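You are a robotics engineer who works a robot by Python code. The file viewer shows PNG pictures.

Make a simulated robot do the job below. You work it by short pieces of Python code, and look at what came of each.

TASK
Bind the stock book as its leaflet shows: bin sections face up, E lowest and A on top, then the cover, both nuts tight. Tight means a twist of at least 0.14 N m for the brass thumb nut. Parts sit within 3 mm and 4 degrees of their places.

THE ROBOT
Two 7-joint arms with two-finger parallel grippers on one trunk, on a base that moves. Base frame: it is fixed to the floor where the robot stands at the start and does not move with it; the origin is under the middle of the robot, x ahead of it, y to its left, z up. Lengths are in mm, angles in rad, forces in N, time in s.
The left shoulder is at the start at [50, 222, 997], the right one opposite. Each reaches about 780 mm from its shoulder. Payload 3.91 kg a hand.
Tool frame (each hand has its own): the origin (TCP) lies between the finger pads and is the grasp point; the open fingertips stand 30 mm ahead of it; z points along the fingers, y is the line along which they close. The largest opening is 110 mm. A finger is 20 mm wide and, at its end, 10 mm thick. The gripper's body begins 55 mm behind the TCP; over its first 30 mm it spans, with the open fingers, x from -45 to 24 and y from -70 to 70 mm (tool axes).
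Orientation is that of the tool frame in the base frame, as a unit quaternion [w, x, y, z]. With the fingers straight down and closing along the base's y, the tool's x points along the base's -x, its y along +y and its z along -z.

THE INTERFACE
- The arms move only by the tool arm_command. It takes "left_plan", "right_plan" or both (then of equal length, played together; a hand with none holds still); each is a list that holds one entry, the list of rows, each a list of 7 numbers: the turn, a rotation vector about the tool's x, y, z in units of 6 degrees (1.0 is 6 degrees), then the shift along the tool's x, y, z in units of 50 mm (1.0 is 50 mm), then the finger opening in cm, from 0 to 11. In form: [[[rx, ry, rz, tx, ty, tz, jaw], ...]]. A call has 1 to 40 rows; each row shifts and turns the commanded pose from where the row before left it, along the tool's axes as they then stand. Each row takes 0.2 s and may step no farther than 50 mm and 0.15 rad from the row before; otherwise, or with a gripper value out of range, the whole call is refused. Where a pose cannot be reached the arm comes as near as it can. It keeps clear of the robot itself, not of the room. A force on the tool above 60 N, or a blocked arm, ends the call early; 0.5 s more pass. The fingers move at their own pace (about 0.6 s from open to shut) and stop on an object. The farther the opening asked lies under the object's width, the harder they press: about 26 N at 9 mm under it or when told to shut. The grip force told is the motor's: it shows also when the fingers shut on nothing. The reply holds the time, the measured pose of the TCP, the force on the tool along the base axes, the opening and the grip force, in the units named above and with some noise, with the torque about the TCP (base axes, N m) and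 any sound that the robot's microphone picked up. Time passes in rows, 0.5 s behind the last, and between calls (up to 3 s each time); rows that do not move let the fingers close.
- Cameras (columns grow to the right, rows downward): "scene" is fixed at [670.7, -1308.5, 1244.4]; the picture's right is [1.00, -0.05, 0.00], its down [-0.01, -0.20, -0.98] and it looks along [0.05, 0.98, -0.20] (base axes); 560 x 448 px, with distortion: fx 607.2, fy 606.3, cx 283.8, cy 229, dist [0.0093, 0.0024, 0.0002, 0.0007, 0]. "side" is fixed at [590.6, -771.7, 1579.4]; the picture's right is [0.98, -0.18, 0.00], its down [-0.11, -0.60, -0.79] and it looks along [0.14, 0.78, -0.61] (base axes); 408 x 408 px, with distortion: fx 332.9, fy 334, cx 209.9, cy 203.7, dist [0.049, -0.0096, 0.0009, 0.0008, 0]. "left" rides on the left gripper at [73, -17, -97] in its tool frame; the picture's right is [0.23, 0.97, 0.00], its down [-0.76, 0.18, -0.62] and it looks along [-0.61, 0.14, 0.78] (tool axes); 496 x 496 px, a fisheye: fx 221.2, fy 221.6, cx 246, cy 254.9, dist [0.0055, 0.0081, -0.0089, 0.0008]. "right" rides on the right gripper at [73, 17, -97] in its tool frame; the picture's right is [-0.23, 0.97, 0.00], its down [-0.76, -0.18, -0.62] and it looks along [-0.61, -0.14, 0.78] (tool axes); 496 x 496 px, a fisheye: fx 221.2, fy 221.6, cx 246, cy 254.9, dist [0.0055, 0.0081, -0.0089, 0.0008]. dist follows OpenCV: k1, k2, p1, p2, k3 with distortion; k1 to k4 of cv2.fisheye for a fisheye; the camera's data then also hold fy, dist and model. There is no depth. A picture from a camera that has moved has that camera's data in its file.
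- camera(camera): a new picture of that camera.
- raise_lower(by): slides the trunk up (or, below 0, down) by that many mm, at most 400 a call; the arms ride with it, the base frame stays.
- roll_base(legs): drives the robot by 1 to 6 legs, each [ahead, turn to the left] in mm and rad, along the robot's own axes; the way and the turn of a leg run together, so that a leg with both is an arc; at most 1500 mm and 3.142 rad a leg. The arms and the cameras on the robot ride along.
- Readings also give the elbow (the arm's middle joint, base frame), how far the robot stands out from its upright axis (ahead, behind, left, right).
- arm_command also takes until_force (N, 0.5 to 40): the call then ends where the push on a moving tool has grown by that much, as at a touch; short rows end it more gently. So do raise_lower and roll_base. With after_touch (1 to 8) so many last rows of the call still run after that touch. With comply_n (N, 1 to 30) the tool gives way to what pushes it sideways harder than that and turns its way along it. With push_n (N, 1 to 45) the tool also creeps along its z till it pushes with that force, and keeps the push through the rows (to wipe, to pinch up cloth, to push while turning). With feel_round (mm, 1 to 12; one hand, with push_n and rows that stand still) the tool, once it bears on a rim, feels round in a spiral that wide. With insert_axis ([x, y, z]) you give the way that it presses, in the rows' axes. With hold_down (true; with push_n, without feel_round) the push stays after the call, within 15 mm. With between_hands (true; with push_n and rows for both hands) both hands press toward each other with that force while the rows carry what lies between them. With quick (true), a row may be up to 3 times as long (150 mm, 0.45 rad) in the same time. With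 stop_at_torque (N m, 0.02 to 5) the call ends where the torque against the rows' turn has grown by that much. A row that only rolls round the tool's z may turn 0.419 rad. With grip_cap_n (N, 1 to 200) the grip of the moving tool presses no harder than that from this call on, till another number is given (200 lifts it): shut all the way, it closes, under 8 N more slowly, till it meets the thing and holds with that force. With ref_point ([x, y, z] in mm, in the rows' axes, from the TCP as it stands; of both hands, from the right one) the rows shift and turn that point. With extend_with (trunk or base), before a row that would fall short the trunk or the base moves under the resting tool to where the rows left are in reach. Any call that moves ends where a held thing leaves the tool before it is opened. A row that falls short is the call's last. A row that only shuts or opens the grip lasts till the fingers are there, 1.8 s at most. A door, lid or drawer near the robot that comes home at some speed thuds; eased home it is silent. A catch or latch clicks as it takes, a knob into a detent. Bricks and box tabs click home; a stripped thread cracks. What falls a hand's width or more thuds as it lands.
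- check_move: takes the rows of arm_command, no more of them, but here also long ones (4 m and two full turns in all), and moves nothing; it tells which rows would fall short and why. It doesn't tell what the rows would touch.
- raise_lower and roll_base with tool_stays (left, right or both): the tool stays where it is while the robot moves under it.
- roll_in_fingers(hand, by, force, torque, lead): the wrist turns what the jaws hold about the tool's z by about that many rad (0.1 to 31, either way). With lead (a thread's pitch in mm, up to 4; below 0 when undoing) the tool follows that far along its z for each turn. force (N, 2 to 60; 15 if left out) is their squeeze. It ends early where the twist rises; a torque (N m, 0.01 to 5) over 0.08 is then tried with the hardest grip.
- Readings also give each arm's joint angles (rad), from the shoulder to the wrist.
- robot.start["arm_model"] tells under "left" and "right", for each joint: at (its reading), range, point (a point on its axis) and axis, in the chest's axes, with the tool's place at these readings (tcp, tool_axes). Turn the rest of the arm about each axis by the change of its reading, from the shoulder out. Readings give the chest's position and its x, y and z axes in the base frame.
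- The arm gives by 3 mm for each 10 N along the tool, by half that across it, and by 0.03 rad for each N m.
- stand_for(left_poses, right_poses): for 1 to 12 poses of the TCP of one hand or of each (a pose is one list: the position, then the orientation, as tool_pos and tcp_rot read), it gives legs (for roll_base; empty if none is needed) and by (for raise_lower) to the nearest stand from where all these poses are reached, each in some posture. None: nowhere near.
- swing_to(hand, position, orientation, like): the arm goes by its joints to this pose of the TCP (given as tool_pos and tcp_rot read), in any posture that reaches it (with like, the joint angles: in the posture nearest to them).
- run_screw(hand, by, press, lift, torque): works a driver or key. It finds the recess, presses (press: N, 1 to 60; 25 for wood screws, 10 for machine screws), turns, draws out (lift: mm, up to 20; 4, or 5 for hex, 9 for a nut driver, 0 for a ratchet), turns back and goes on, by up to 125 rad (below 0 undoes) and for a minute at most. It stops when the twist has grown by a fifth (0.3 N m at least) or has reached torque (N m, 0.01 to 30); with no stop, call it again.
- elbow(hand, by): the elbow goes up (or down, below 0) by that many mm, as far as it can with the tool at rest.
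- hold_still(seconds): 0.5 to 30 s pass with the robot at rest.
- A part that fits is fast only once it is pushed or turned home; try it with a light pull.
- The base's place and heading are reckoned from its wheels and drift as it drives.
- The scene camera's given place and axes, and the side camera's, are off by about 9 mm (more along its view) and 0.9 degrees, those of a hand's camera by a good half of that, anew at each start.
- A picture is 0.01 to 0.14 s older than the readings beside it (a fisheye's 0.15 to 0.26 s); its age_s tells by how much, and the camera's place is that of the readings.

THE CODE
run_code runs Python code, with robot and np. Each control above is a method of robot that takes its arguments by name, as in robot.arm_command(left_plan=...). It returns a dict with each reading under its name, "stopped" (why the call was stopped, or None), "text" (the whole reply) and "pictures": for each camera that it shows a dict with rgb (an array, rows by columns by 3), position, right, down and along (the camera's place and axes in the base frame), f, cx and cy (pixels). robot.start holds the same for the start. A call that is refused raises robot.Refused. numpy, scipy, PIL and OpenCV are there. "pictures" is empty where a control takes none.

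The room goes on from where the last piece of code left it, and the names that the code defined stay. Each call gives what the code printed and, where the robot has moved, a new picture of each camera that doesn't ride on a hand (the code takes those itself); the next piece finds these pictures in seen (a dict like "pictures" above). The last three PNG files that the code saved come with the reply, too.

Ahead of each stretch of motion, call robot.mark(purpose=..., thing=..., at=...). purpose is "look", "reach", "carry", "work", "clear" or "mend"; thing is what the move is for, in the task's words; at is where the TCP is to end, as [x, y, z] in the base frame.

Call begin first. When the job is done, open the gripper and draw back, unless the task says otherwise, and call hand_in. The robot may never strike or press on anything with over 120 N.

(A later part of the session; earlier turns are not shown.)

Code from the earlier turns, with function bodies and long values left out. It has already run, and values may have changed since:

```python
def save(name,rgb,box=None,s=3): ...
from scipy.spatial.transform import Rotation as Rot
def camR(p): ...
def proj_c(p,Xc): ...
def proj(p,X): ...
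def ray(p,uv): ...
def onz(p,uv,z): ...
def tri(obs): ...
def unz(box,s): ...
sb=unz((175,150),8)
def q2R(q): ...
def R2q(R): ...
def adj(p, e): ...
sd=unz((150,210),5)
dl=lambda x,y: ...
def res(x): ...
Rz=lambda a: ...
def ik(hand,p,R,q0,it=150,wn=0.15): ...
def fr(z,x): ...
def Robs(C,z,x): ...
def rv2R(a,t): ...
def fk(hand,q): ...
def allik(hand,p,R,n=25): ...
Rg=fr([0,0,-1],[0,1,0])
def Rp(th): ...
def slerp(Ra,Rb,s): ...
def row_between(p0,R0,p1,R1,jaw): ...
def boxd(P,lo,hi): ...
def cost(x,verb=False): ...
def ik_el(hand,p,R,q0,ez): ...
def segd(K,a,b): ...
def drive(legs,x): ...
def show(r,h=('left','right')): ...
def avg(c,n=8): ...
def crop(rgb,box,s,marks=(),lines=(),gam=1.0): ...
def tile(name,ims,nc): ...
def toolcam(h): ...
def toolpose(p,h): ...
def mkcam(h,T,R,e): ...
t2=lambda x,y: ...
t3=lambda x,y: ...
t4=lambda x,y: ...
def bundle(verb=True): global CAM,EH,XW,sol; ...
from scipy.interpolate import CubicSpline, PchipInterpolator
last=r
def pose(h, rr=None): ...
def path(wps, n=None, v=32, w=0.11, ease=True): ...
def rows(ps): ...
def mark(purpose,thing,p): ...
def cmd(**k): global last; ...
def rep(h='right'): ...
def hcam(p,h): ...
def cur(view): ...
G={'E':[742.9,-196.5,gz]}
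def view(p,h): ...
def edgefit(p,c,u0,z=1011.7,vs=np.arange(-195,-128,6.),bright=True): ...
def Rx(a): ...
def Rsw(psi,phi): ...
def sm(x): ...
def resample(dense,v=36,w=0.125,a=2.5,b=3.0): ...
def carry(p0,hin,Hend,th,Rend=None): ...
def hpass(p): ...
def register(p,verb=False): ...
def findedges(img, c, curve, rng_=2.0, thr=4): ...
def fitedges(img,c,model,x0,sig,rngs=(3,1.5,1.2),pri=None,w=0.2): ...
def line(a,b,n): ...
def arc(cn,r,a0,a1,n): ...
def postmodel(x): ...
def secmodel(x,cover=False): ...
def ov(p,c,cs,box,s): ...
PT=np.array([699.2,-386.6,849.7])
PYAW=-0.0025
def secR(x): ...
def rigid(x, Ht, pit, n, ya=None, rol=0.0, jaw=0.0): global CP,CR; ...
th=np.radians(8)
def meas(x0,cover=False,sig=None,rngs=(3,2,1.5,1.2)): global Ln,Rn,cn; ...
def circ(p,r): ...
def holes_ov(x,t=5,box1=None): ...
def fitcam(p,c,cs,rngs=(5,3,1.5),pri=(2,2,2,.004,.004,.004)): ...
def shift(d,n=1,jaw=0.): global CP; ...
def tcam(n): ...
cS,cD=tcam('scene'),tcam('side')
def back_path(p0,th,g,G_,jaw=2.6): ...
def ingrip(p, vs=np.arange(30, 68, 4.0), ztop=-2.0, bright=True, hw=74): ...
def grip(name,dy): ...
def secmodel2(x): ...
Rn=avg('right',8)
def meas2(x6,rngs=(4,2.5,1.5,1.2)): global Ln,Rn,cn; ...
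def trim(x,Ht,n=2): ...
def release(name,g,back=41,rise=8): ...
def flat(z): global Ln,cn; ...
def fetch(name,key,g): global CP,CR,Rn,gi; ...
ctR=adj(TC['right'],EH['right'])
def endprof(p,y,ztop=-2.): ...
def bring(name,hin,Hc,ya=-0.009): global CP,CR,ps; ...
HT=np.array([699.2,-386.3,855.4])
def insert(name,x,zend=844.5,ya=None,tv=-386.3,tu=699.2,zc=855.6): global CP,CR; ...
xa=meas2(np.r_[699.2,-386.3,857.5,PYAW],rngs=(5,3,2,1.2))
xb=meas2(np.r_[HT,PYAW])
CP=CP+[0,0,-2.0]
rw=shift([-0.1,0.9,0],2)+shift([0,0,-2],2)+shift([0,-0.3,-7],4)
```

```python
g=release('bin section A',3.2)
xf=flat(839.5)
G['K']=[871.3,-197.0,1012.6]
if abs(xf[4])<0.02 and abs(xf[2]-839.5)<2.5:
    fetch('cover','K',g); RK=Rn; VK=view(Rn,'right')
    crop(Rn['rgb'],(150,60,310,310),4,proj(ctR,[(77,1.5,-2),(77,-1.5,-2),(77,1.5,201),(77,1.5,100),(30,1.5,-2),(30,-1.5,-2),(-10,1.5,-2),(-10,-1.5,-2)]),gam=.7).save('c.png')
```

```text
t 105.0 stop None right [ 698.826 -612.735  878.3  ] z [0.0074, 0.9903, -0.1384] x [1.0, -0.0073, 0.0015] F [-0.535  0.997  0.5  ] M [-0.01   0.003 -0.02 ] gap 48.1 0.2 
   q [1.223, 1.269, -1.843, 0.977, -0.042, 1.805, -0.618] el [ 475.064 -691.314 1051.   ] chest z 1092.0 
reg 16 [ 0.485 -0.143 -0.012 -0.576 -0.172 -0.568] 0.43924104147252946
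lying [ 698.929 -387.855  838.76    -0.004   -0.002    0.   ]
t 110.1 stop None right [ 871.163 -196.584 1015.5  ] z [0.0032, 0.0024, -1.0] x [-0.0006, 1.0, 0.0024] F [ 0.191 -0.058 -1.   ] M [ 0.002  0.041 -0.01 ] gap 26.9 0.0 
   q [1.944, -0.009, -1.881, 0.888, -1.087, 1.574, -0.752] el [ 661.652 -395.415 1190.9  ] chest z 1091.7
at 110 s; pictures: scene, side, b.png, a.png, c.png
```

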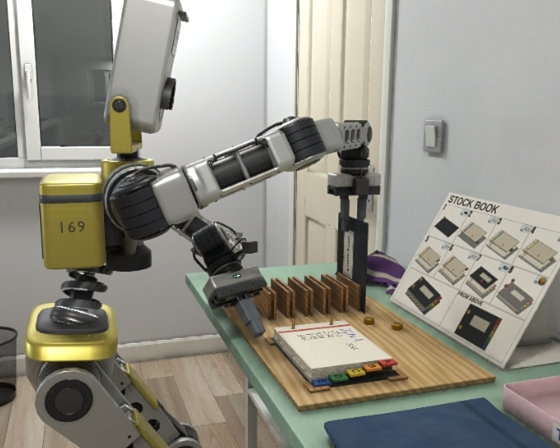

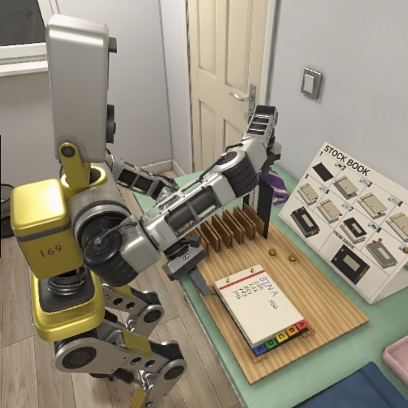

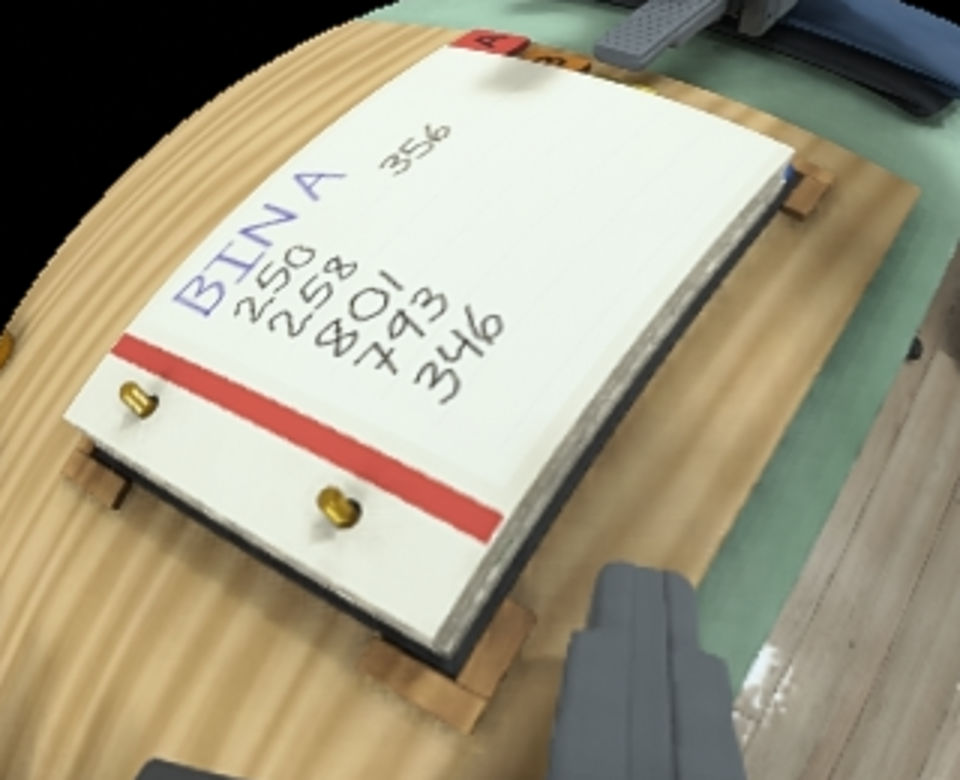

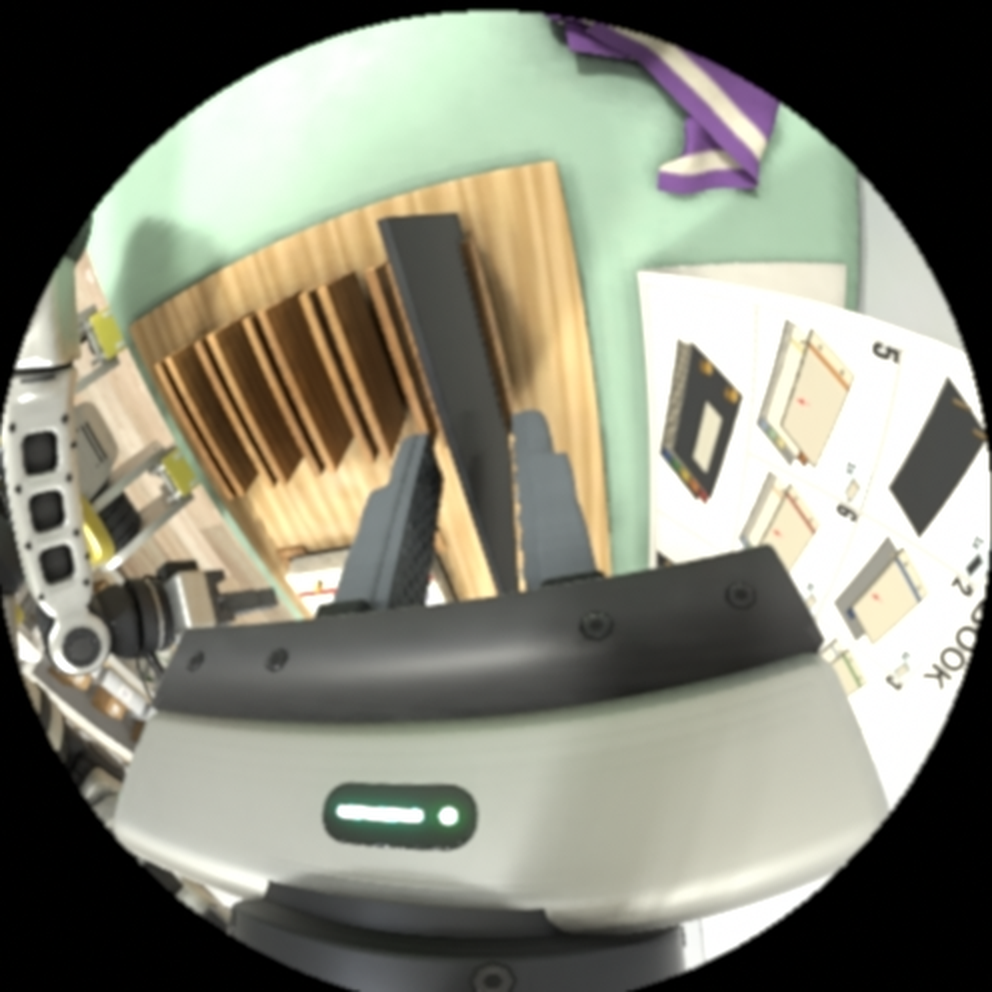

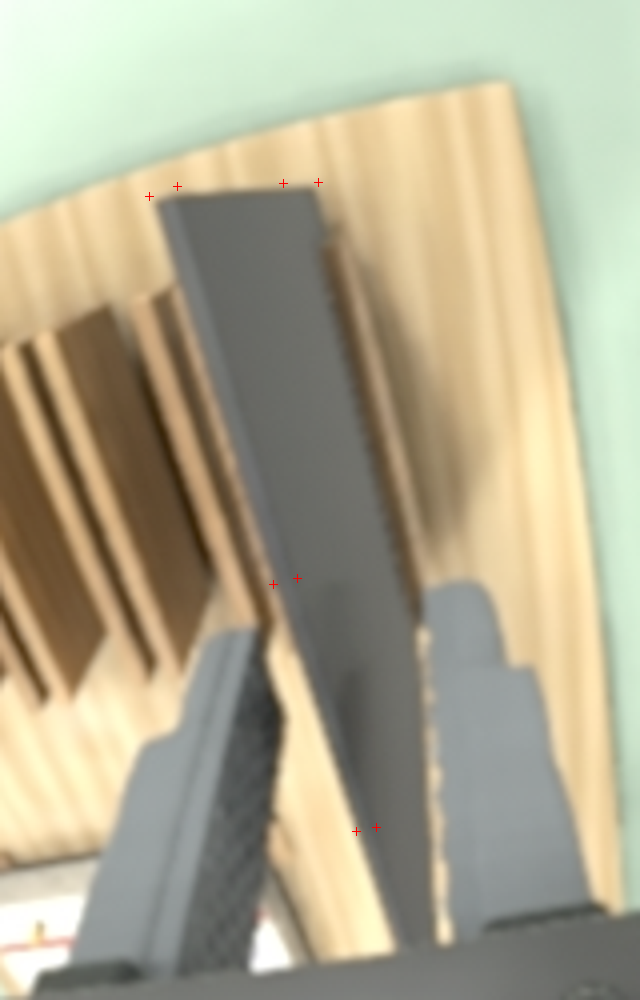

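```python
CP=CP+[0,0,2.4]
grip('cover',0.)
assert 1.5<last['right_finger_gap']<4
bring('cover',[-0.8,0,185.7],[700.3,-385.6,857.0])
Ln=avg('left',16); cn=register(Ln); Rn=avg('right',6)
crop(Ln['rgb'],(25,30,330,260),4,gam=.7).save('a.png'); crop(Rn['rgb'],(180,85,310,225),7).save('b.png')
```

```text
t 110.8 stop None right [ 871.067 -196.555 1015.5  ] z [0.0004, 0.0028, -1.0] x [-0.0006, 1.0, 0.0028] F [-1.091  0.538 -0.2  ] M [-0.002  0.063 -0.01 ] gap 2.4 26.3 
   q [1.944, -0.009, -1.881, 0.888, -1.087, 1.576, -0.752] el [ 661.652 -395.415 1190.9  ] chest z 1091.7 
27 right hand would fall short: row 12, 13, 14, 15, 16, 17, 18, 19, 20, 21, 22, 23, 24, 25 (row 12: joint 3, 6 at its end (1 is at the shoulder); short by 16.0 mm and 0.122 rad; another posture of the arm reaches the last pose; with extend_with the robot looks for a place from which the rows are in reach)
Traceback (most recent call last):
  File "code56", line 5, in <module>
    bring('cover',[-0.8,0,185.7],[700.3,-385.6,857.0])
    ~~~~~^^^^^^^^^^^^^^^^^^^^^^^^^^^^^^^^^^^^^^^^^^^^^
  File "code44", line 16, in bring
    assert t.startswith('every')
           ~~~~~~~~~~~~^^^^^^^^^
AssertionError
at 111 s; pictures: scene, side
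```

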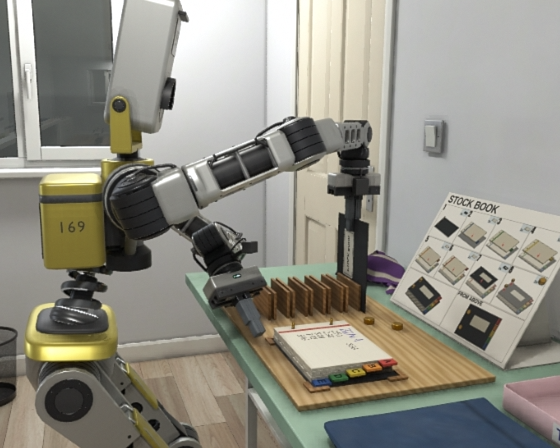

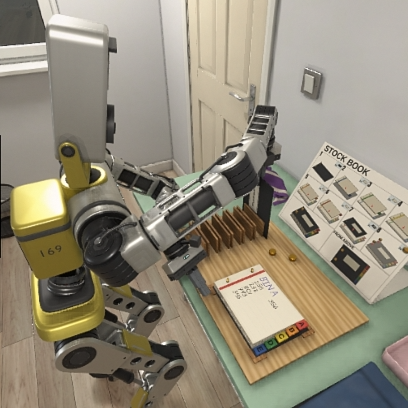

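```python
def carryK(p0,hin,Hend,th,Rend):
    hin=np.array(hin,float); H0=p0+Rg@hin; u=H0[0]
    t=[0,1,1.45,2.1,3.0,4.6,6]
    W=np.array([H0,H0+[0,0,60],[u-8,H0[1]-18,H0[2]+74],[u-55,H0[1]-75,H0[2]+76],[750,-345,H0[2]+75],[Hend[0]+14,Hend[1]-4,Hend[2]+24],Hend])
    f=PchipInterpolator(t,W); D=[]; dR=Rot.from_matrix(Rp(th).T@Rend).as_rotvec()
    for s in np.linspace(0,6,240):
        a=np.clip((s-2.7)/3.15,0,1); a=0.5*a+0.5*sm(a)
        R=Rsw(a*np.pi/2,a*(np.pi/2-th))@Rot.from_rotvec(dR*a).as_matrix(); D.append((f(s)-R@hin,R,0.,24 if s<1 else 40))
    return resample(D,v=40)
ps=carryK(CP,[-0.8,0,185.7],np.array([700.3,-385.6,857.0]),th,Rz(-0.009)@Rp(th)); t=robot.check_move(right_plan=[rows(ps)])['text']; print(len(ps),t)
for p,R,j in ps[:14]: print((p+R@[77,0,204]).round(),(p+R@[-77,0,204]).round(),end=';')
assert t.startswith('every')
mark('carry','cover',ps[-1][0]); cmd(right_plan=[rows(ps)]); rep(); CP,CR=ps[-1][:2]
Ln=avg('left',16); cn=register(Ln); Rn=avg('right',6)
crop(Ln['rgb'],(25,30,330,260),4,gam=.7).save('a.png'); crop(Rn['rgb'],(180,85,310,225),7).save('b.png')
```

```text
28 every row is in reach
[ 871. -120.  811.] [ 871. -274.  811.];[ 871. -120.  818.] [ 871. -274.  818.];[ 871. -120.  835.] [ 871. -274.  835.];[ 871. -120.  859.] [ 871. -274.  859.];[ 867. -131.  883.] [ 867. -285.  883.];[ 845. -163.  886.] [ 845. -317.  886.];[ 819. -192.  887.] [ 819. -346.  887.];[ 793. -221.  887.] [ 793. -375.  887.];[ 766. -249.  886.] [ 766. -403.  886.];[ 756. -267.  886.] [ 742. -420.  886.];[ 754. -277.  885.] [ 726. -428.  885.];[ 754. -285.  884.] [ 713. -434.  884.];[ 755. -293.  882.] [ 700. -437.  882.];[ 757. -300.  880.] [ 689. -439.  880.];t 116.7 stop None right [ 699.803 -569.366  882.7  ] z [0.0042, 0.9902, -0.1395] x [1.0, -0.0045, -0.0017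] F [-0.719 -0.305 -0.5  ] M [-0.117 -0.006 -0.01 ] gap 2.4 25.7 
   q [1.363, 1.325, -1.97, 1.22, -0.03, 1.628, -0.595] el [ 463.231 -699.023 1066.7  ] chest z 1090.0 
reg 16 [ 0.317  0.127  0.077 -0.357 -0.005 -0.574] 0.5511635808312011
at 117 s; pictures: scene, side, a.png, b.png
```

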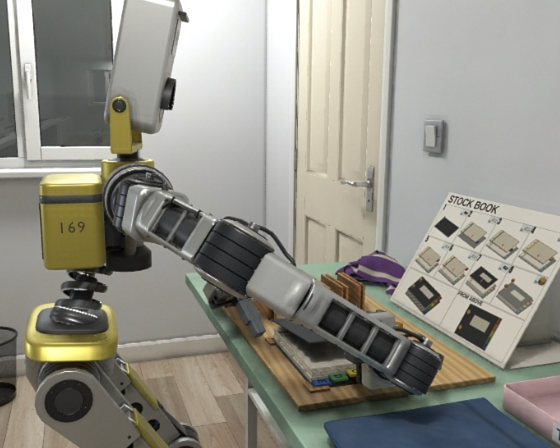

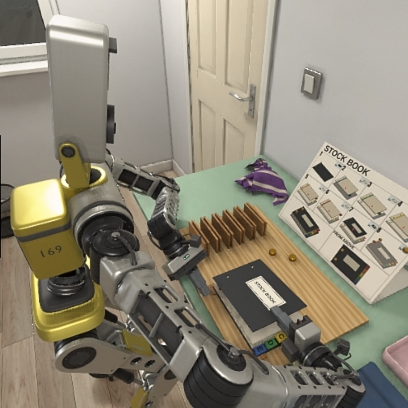

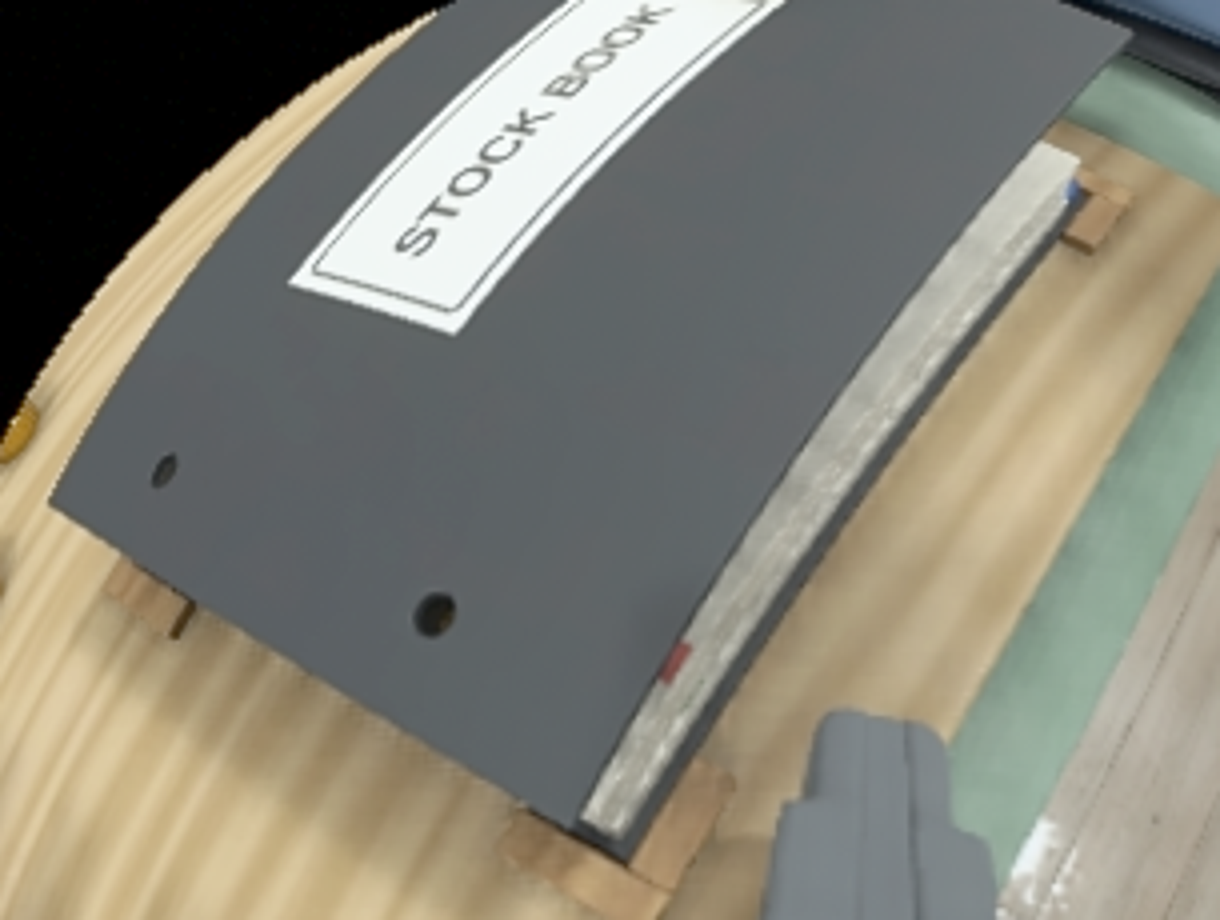

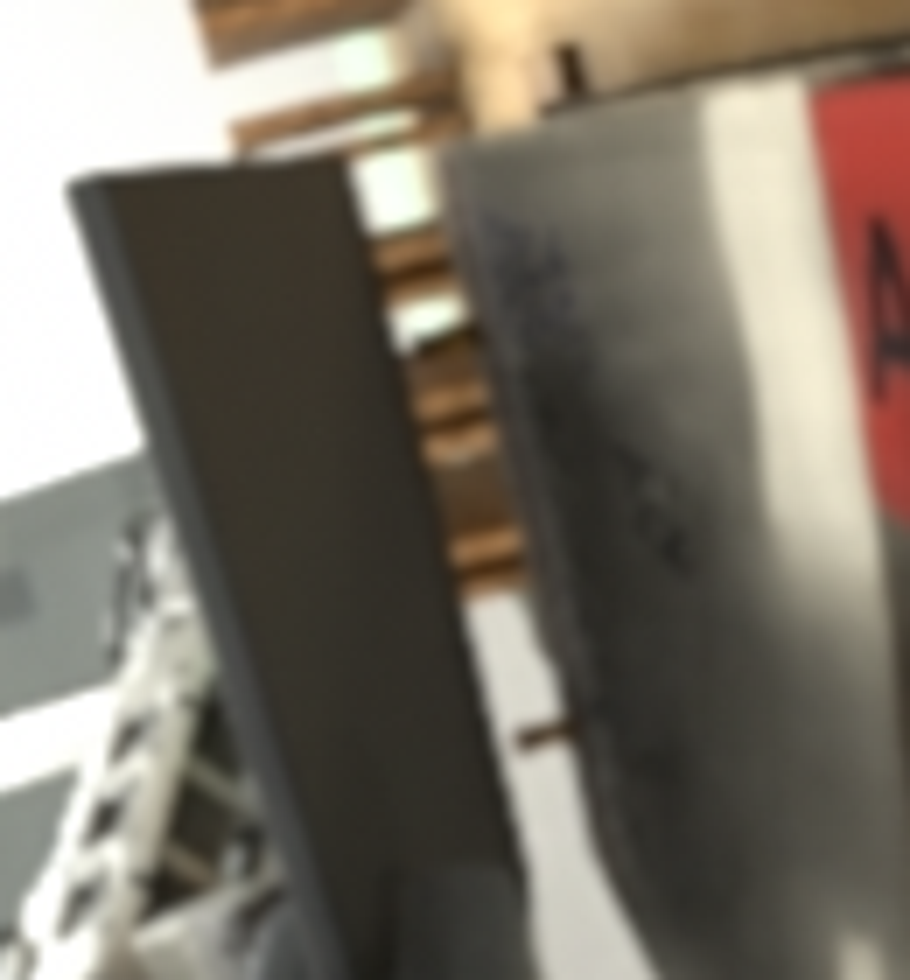

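```python
def covmodel(x):
    u,v,z,ya,pit,rol,r,dh,W,t=x; R=secR(x); o_=np.array([u,v,z])
    cs=[arc([-40,0,0],r,0,2*np.pi*15/16,16),arc([40,0,0],r,0,2*np.pi*11/12,12),line([-60,dh,0],[73,dh,0],30),line([W,dh-2,0],[W,-70,0],16),line([-W,dh-5,-t],[-W,-150,-t],24)]
    return [(X@R.T+o_,T@R.T) for X,T in cs]
SGK=np.array([5,5,5,.03,.005,.003,.3,.5,.3,.4])
def fitK(x4,rngs=(5,3,2,1.2)):
    x,info,sd_=fitedges(Ln['f32'],cn,covmodel,np.r_[x4[:4],th,0,3.9,18,76.8,2.8],SGK,rngs=rngs); print(x,[k for k in info],sd_[:3])
    Lg=dict(Ln); Lg['rgb']=np.clip(Ln['f32']*2.5,0,255).astype(np.uint8); keep=Ln['rgb']; Ln['rgb']=Lg['rgb']
    im=holes_ov(x,2.8); Ln['rgb']=keep
    tile('a.png',im+[crop(Rn['rgb'],(222,120,292,200),4.9),ov(Ln,cn,covmodel(x),(25,90,215,245),2.06)],2); return x
for uv in [(435,615),(165,470)]: print(onz(cn,unz((25,30),4)(*uv),856))
xa=fitK([699.5,-385.5,856,0])
```

```text
[ 659.66  -384.918  856.   ]
[ 740.068 -385.351  856.   ]
[ 699.406 -384.905  856.467   -0.002    0.139    0.001    3.684   17.962   77.622    2.835] [(16, -0.01, 0.12), (12, 0.08, 0.11), (30, 0.04, 0.41), (16, 0.01, 0.09), (23, -0.0, 0.1)] [0.316 0.095 0.386]
at 117 s; pictures: a.png
```

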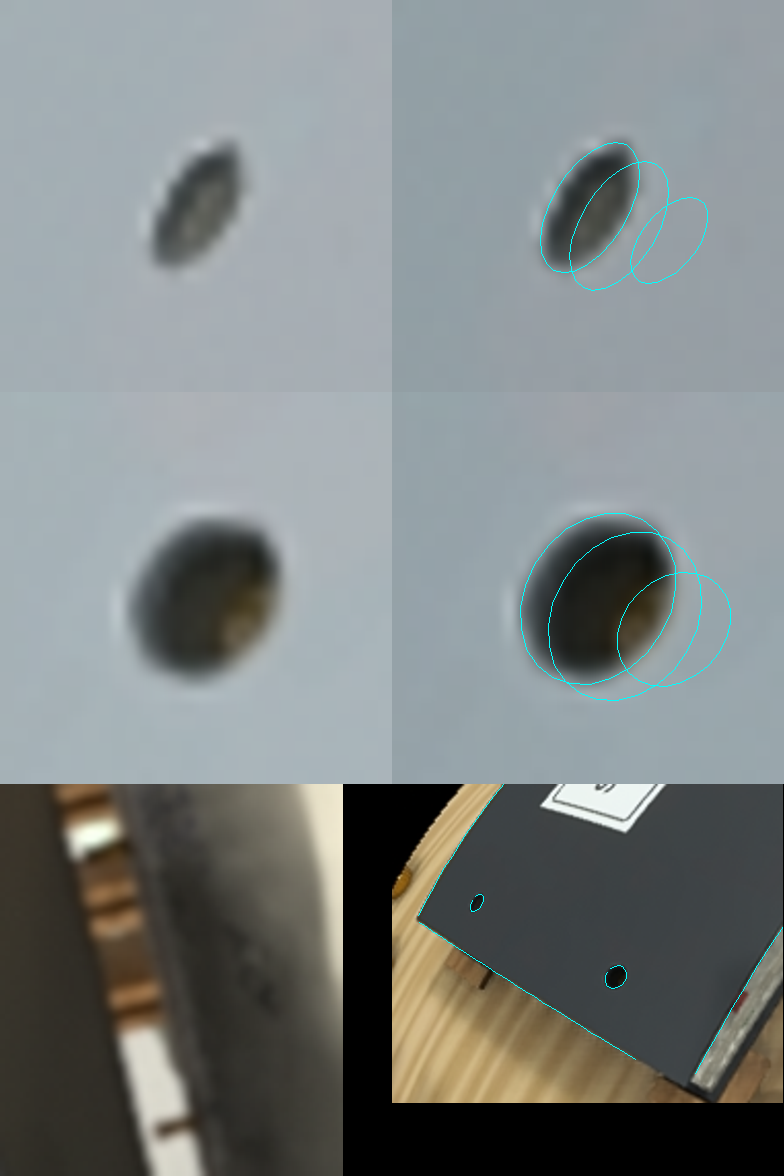

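```python
rw=rigid(xa,[699.3,-386.7,853.1],xa[4],2,ya=xa[3],rol=xa[5]); mark('carry','cover',CP); cmd(right_plan=[rw]); rep()
Ln=avg('left',16); cn=register(Ln); Rn=avg('right',6); xb=fitK([699.2,-386.3,853.5,xa[3]])
```

```text
t 117.4 stop None right [ 700.193 -570.842  879.8  ] z [0.0027, 0.99, -0.1411] x [1.0, -0.0028, -0.0007] F [ 0.163 -0.154 -0.6  ] M [-0.057  0.017 -0.01 ] gap 2.4 25.6 
   q [1.354, 1.316, -1.972, 1.197, -0.026, 1.641, -0.606] el [ 463.464 -697.213 1063.8  ] chest z 1090.0 
reg 15 [ 0.385 -0.031  0.049 -0.2   -0.012 -0.363] 0.31381308698487764
[ 698.751 -386.536  854.335    0.       0.139   -0.       3.702   17.906   77.616    2.763] [(16, -0.04, 0.12), (12, 0.08, 0.11), (25, -0.02, 0.23), (16, 0.02, 0.09), (24, -0.01, 0.29)] [0.325 0.101 0.41 ]
at 117 s; pictures: scene, side, a.png
```

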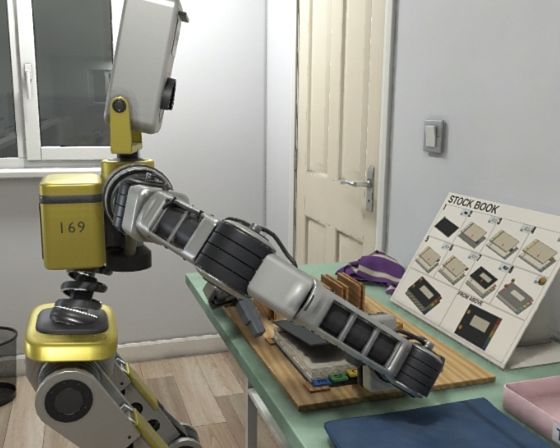

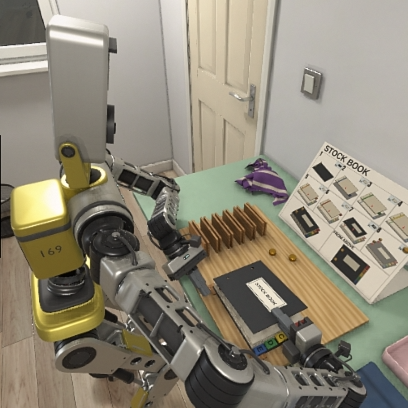

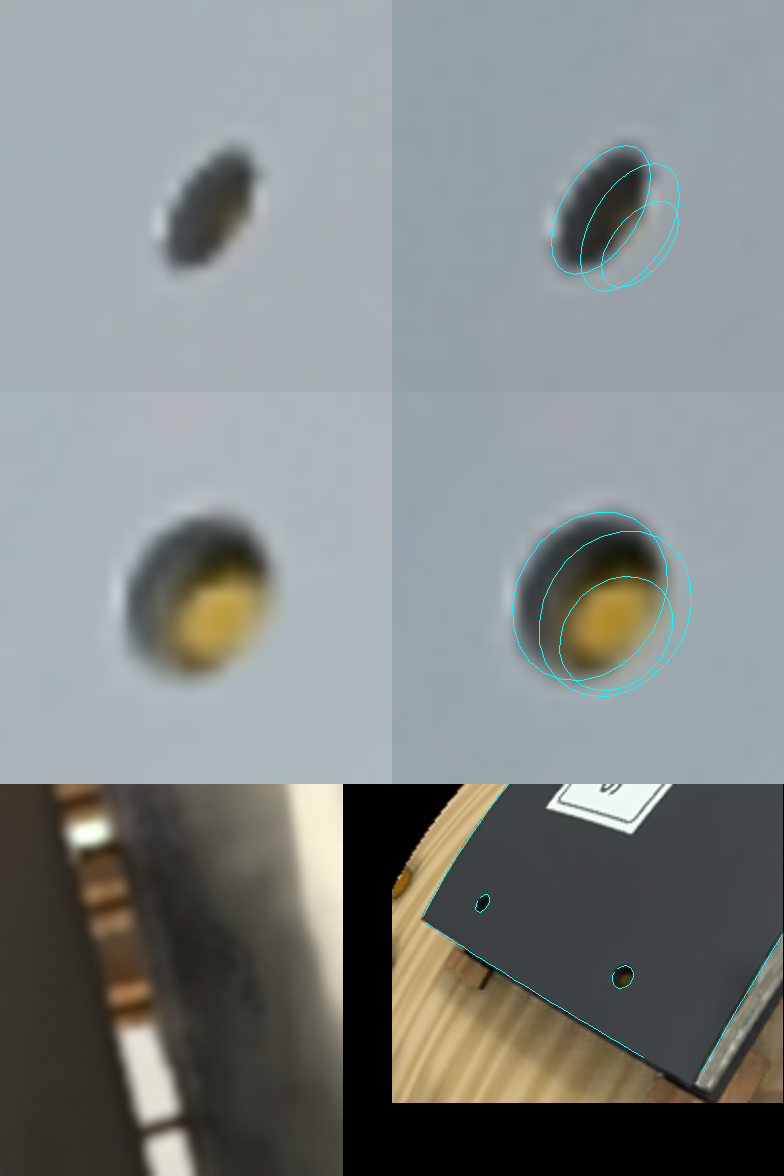

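```python
insert('cover',xb,zend=845.3,ya=xb[3],tv=-386.35,tu=699.1,zc=853.4)
Ln=avg('left',12); cn=register(Ln); Rn=avg('right',6); xc=fitK([699.2,-386.3,851.5 if last['stopped'] else 846.5,xa[3]])
```

```text
t 119.3 stop None right [ 698.956 -571.826  871.6  ] z [0.0042, 0.9902, -0.1395] x [1.0, -0.0045, -0.0017] F [ 0.116  0.383 -1.1  ] M [-0.042  0.034  0.01 ] gap 2.4 25.9 
   q [1.33, 1.3, -1.974, 1.178, -0.017, 1.642, -0.628] el [ 468.916 -690.92  1061.2  ] chest z 1090.0 
reg 15 [ 0.243 -0.063  0.118 -0.318  0.111 -0.433] 0.3195856279115783
[ 699.486 -386.742  846.999   -0.       0.137   -0.       3.236   19.129   77.65     2.79 ] [(16, -0.0, 0.55), (9, 0.04, 0.63), (24, 0.03, 0.39), (16, 0.01, 0.1), (24, 0.02, 0.13)] [0.409 0.15  0.548]
at 119 s; pictures: scene, side, a.png
```

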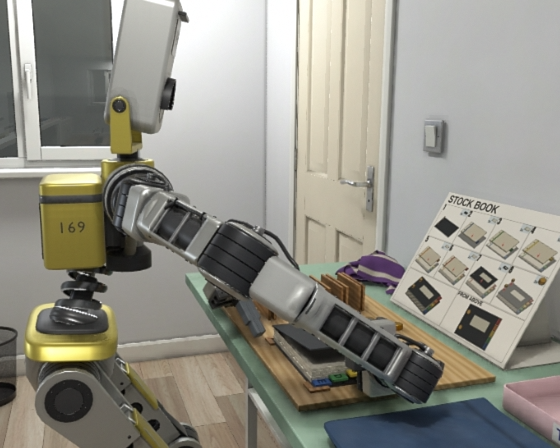

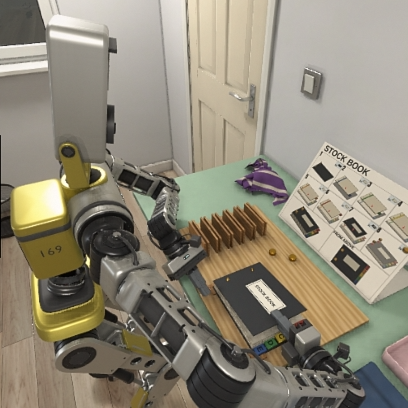

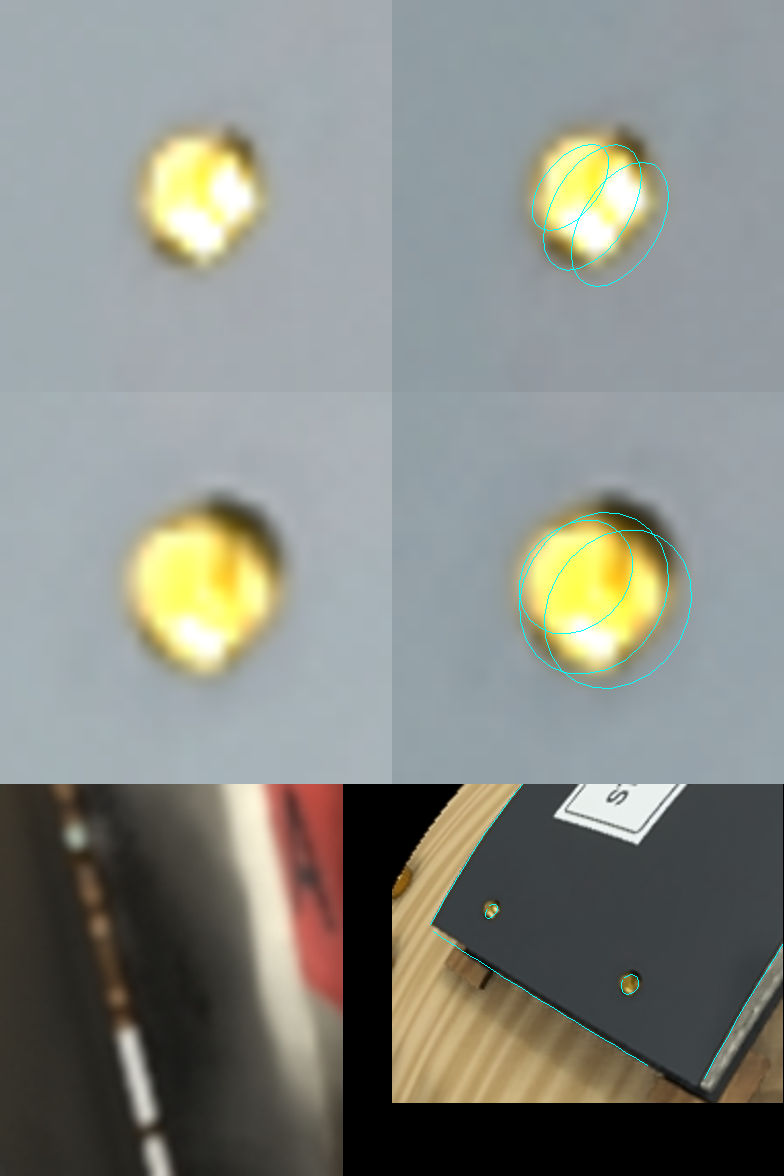

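```python
g=release('cover',2.5)
Ln=avg('left',12); cn=register(Ln)
x,info,sd_=fitedges(Ln['f32'],cn,lambda x:covmodel(x)[2:],np.r_[699,-387,842.3,0,0,0,3.9,18,77.6,2.8],np.array([2,2,1,.02,.01,.002,.1,.1,.1,.1]),rngs=(3,2,1.2)); print(x,info)
ov(Ln,cn,covmodel(x),(20,20,350,280),3.6).save('b.png')
lf=unz((380,180),6)
print(tri([(cS,lf(62,717)),(cD,sb(828,523))]),tri([(cS,lf(415,72)),(cD,np.array([326.,143]))]),tri([(cS,lf(745,1138)),(cD,sd(1103,470))]))
Rd=fr([0,0,-1],[1,0,0])
N2=np.array([889.9,-381.0]); N1=np.array([848.4,-334.6])
ps=path([(CP,CR,g),(CP+[4,6,35],slerp(CR,Rd,0.05),g),(np.array([765,-520,935]),slerp(CR,Rd,0.5),g),(np.r_[N2+[-8,-10],915],slerp(CR,Rd,0.97),4.0),(np.r_[N2,880],Rd,4.0)],v=38,w=0.11)
print(len(ps),robot.check_move(right_plan=[rows(ps)])['text'])
for p,R,j in ps: print(p.round(),(p+R@[0,j*5+10,30]).round(),(p+R@[0,57,-110]).round())
```

```text
t 121.7 stop None right [ 699.601 -613.282  881.6  ] z [0.007, 0.9898, -0.1423] x [1.0, -0.0074, -0.002] F [0.307 0.325 0.6  ] M [-0.003 -0.01   0.02 ] gap 40.9 0.0 
   q [1.351, 1.264, -2.019, 0.983, 0.009, 1.806, -0.642] el [ 477.492 -688.809 1055.9  ] chest z 1089.7 
reg 15 [ 0.283 -0.065  0.077 -0.358  0.06  -0.252] 0.22412663263432575
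[ 699.443 -385.806  844.609   -0.      -0.02    -0.       3.9     18.002   77.605    2.801] [(24, -0.0, 0.4), (16, -0.0, 0.1), (24, -0.01, 0.09)]
(array([ 981.787, -183.336,  806.904]), [array([-0.,  0.]), array([ 0., -0.])]) (array([1118.499, -200.082, 1067.797]), [array([ 0.3, -0.2]), array([-0.3,  0.1])]) (array([ 983.999, -598.653,  800.55 ]), [array([-0.,  0.]), array([ 0., -0.])])
17 every row is in reach
[ 700. -613.  878.] [ 700. -588.  844.] [ 699. -730.  837.]
[ 701. -612.  893.] [ 701. -587.  858.] [ 700. -729.  855.]
[ 704. -607.  914.] [ 704. -584.  878.] [ 703. -726.  883.]
[ 711. -596.  921.] [ 711. -577.  883.] [ 710. -719.  901.]
[ 720. -583.  927.] [ 720. -568.  887.] [ 719. -707.  920.]
[ 730. -568.  931.] [ 730. -558.  889.] [ 729. -692.  938.]
[ 742. -551.  933.] [ 742. -546.  891.] [ 741. -673.  955.]
[ 755. -534.  935.] [ 755. -533.  892.] [ 754. -652.  970.]
[ 768. -516.  935.] [ 768. -520.  892.] [ 768. -630.  984.]
[ 786. -495.  934.] [ 786. -505.  893.] [ 785. -603.  996.]
[ 807. -472.  933.] [ 807. -486.  893.] [ 807. -571. 1008.]
[ 830. -448.  930.] [ 830. -467.  892.] [ 829. -536. 1017.]
[ 851. -425.  926.] [ 851. -448.  891.] [ 851. -503. 1023.]
[ 870. -405.  921.] [ 870. -432.  888.] [ 870. -473. 1024.]
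[ 883. -390.  914.] [ 883. -419.  883.] [ 883. -451. 1021.]
[ 888. -383.  890.] [ 888. -413.  860.] [ 888. -441. 1000.]
[ 890. -381.  880.] [ 890. -411.  850.] [ 890. -438.  990.]
at 122 s; pictures: scene, side, b.png
```

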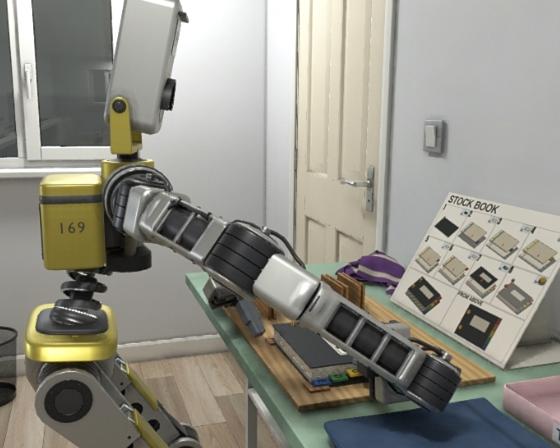

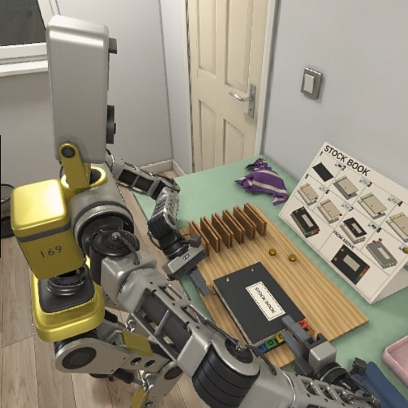

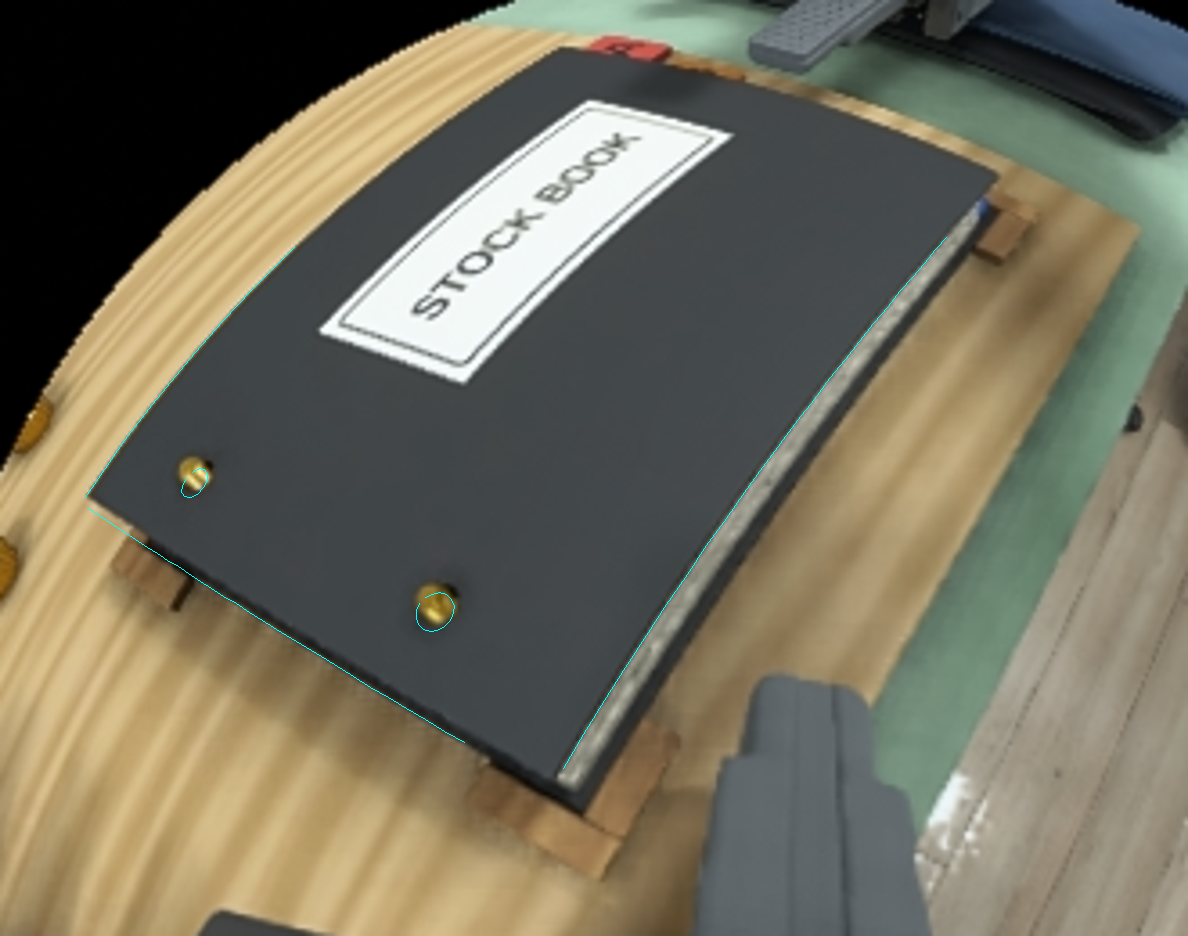

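```python
zz=unz((20,20),3.6)
for uv in [(88,496),(997,178),(560,47),(552,769)]: print(onz(cn,zz(*uv),842.3))
Rn=avg('right',8); Sn=avg('scene',8)
crop(Rn['rgb'],(200,70,340,240),6).save('a.png'); crop(Sn['rgb'],(260,310,380,395),10).save('b.png'); crop(Ln['rgb'],(35,130,215,260),7,gam=.6).save('c.png')
```

```text
[ 780.206 -370.556  842.3  ]
[ 621.039 -568.17   842.3  ]
[ 774.689 -571.374  842.3  ]
[ 623.516 -371.714  842.3  ]
at 122 s; pictures: a.png, b.png, c.png
```

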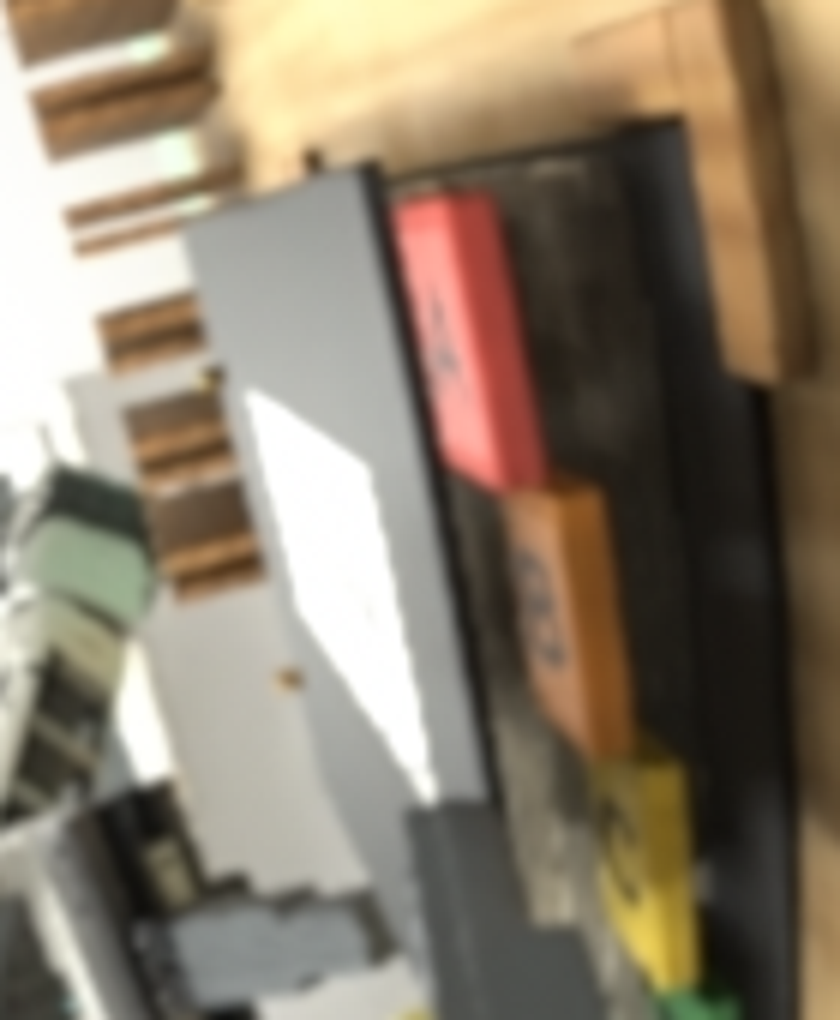

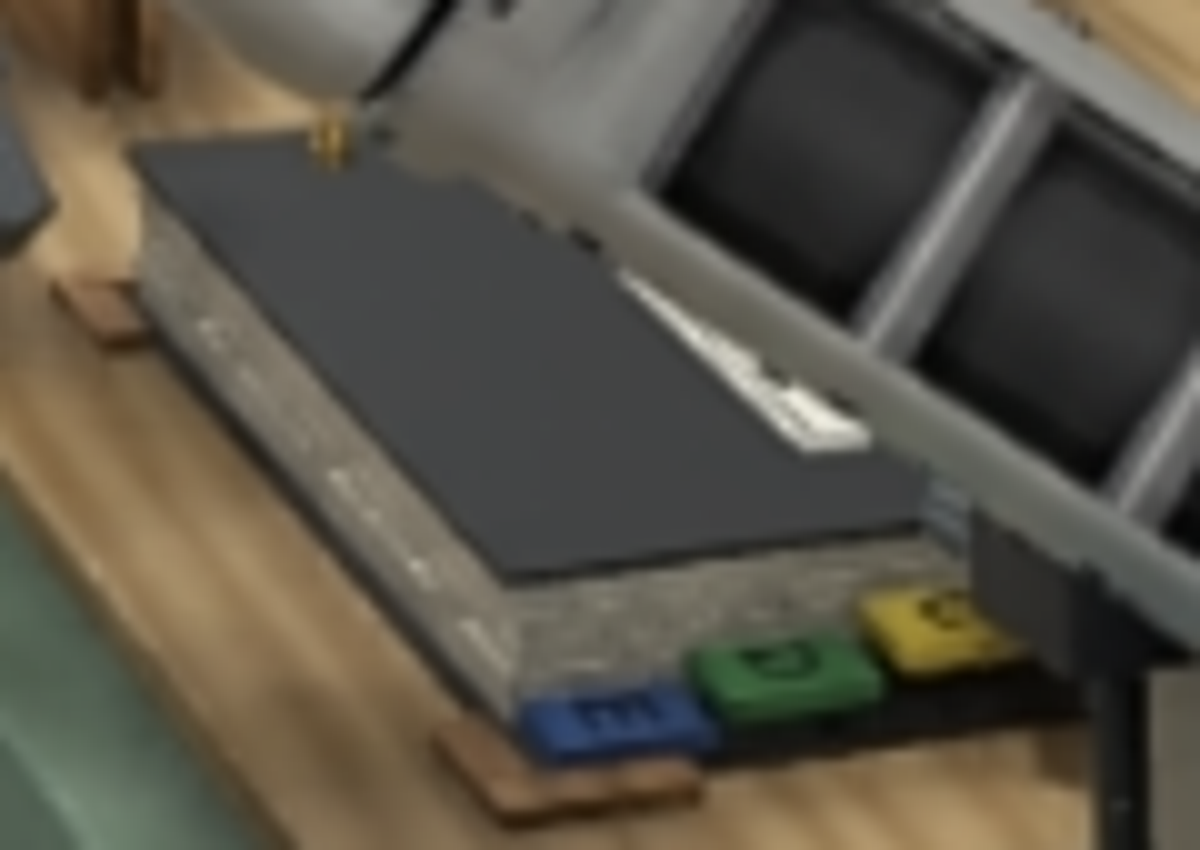

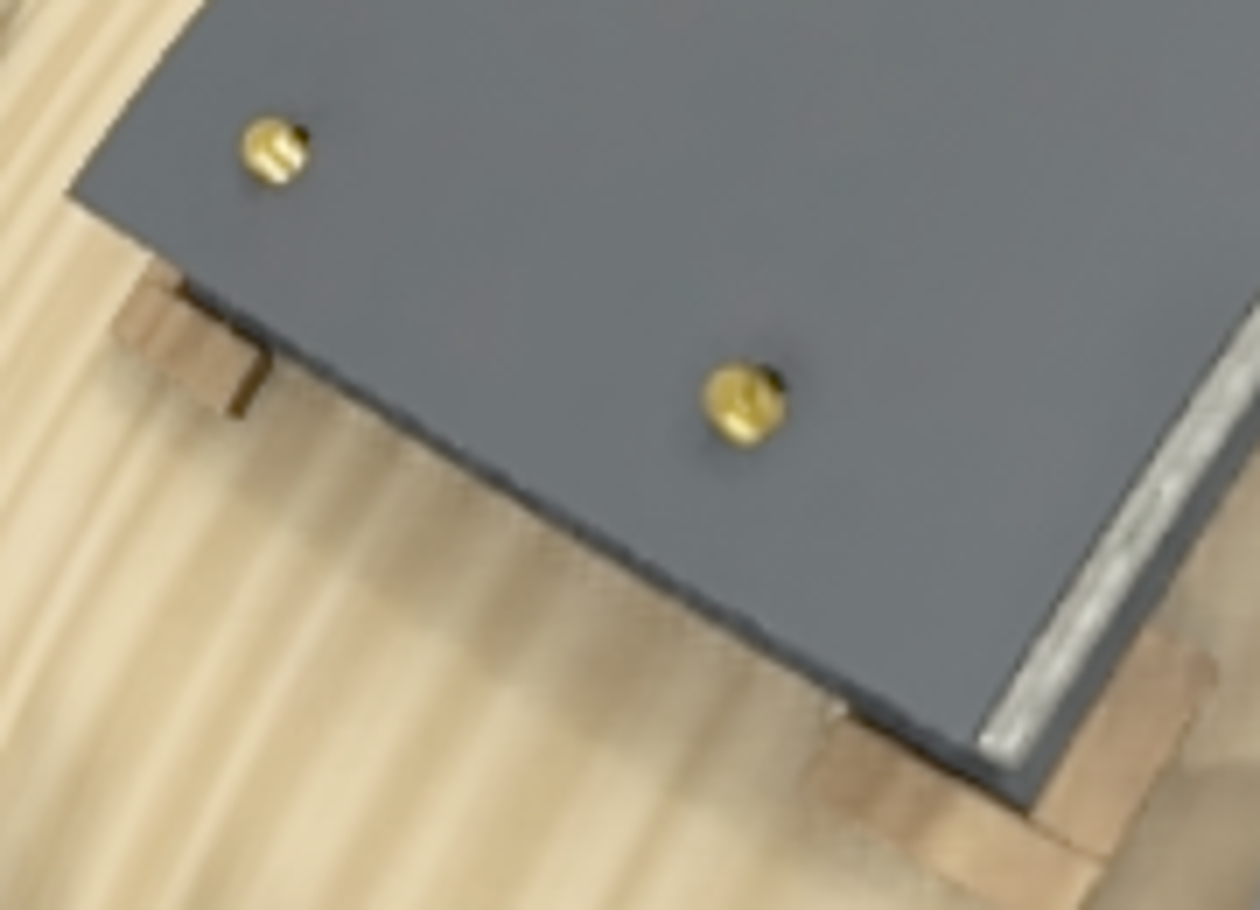

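```python
def covflat(x):
    u,v,z,ya,pit,rol,L,dh,W,t=x; R=secR(x); o_=np.array([u,v,z])
    cs=[line([52,dh,0],[75,dh,0],10),line([-65,dh,0],[20,dh,0],24),line([W,dh-2,0],[W,-178,0],40),line([-W,dh-5,-t],[-W,-178,-t],40),line([-70,-L,0],[-10,-L,0],14)]
    return [(X@R.T+o_,T@R.T) for X,T in cs]
def coverstate(z0,p0):
    img=(255*(Ln['f32']/255)**0.6).astype(np.float32)
    x,info,sd_=fitedges(img,cn,covflat,np.r_[698.8,-387.6,z0,0,p0,0,183,18,77.6,2.8],np.array([2,1,2,.02,.02,.002,3,.1,.1,.1]),rngs=(1.5,1.2,1.0)); print(x,info,sd_[:5]); return x
x=coverstate(844.5,-.012); coverstate(842.3,0)
ims=[]
for sg_ in (1,-1):
    pp=PT+sg_*40*np.array([1,PYAW,0]); uv=proj(cn,pp)[0].round().astype(int); box=(uv[0]-10,uv[1]-10,uv[0]+16,uv[1]+16)
    ims+=[ov(Ln,cn,[circ(pp,2.9),circ(np.r_[pp[:2],z],2.9)],box,18) for z in (844.6,842.3)]
tile('a.png',ims,2)
```

```text
[ 699.673 -387.789  844.227   -0.003   -0.018   -0.001  186.251   18.      77.592    2.798] [(10, -0.13, 0.09), (24, 0.1, 0.21), (40, 0.0, 0.08), (40, 0.0, 0.13), (14, -0.0, 0.13)] [0.206 0.11  0.313 0.001 0.001]
[ 699.683 -387.795  844.215   -0.003   -0.018   -0.001  186.296   18.      77.597    2.799] [(10, -0.1, 0.09), (24, 0.09, 0.21), (40, -0.0, 0.08), (40, -0.0, 0.13), (14, 0.01, 0.13)] [0.207 0.11  0.319 0.001 0.001]
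at 122 s; pictures: a.png
```

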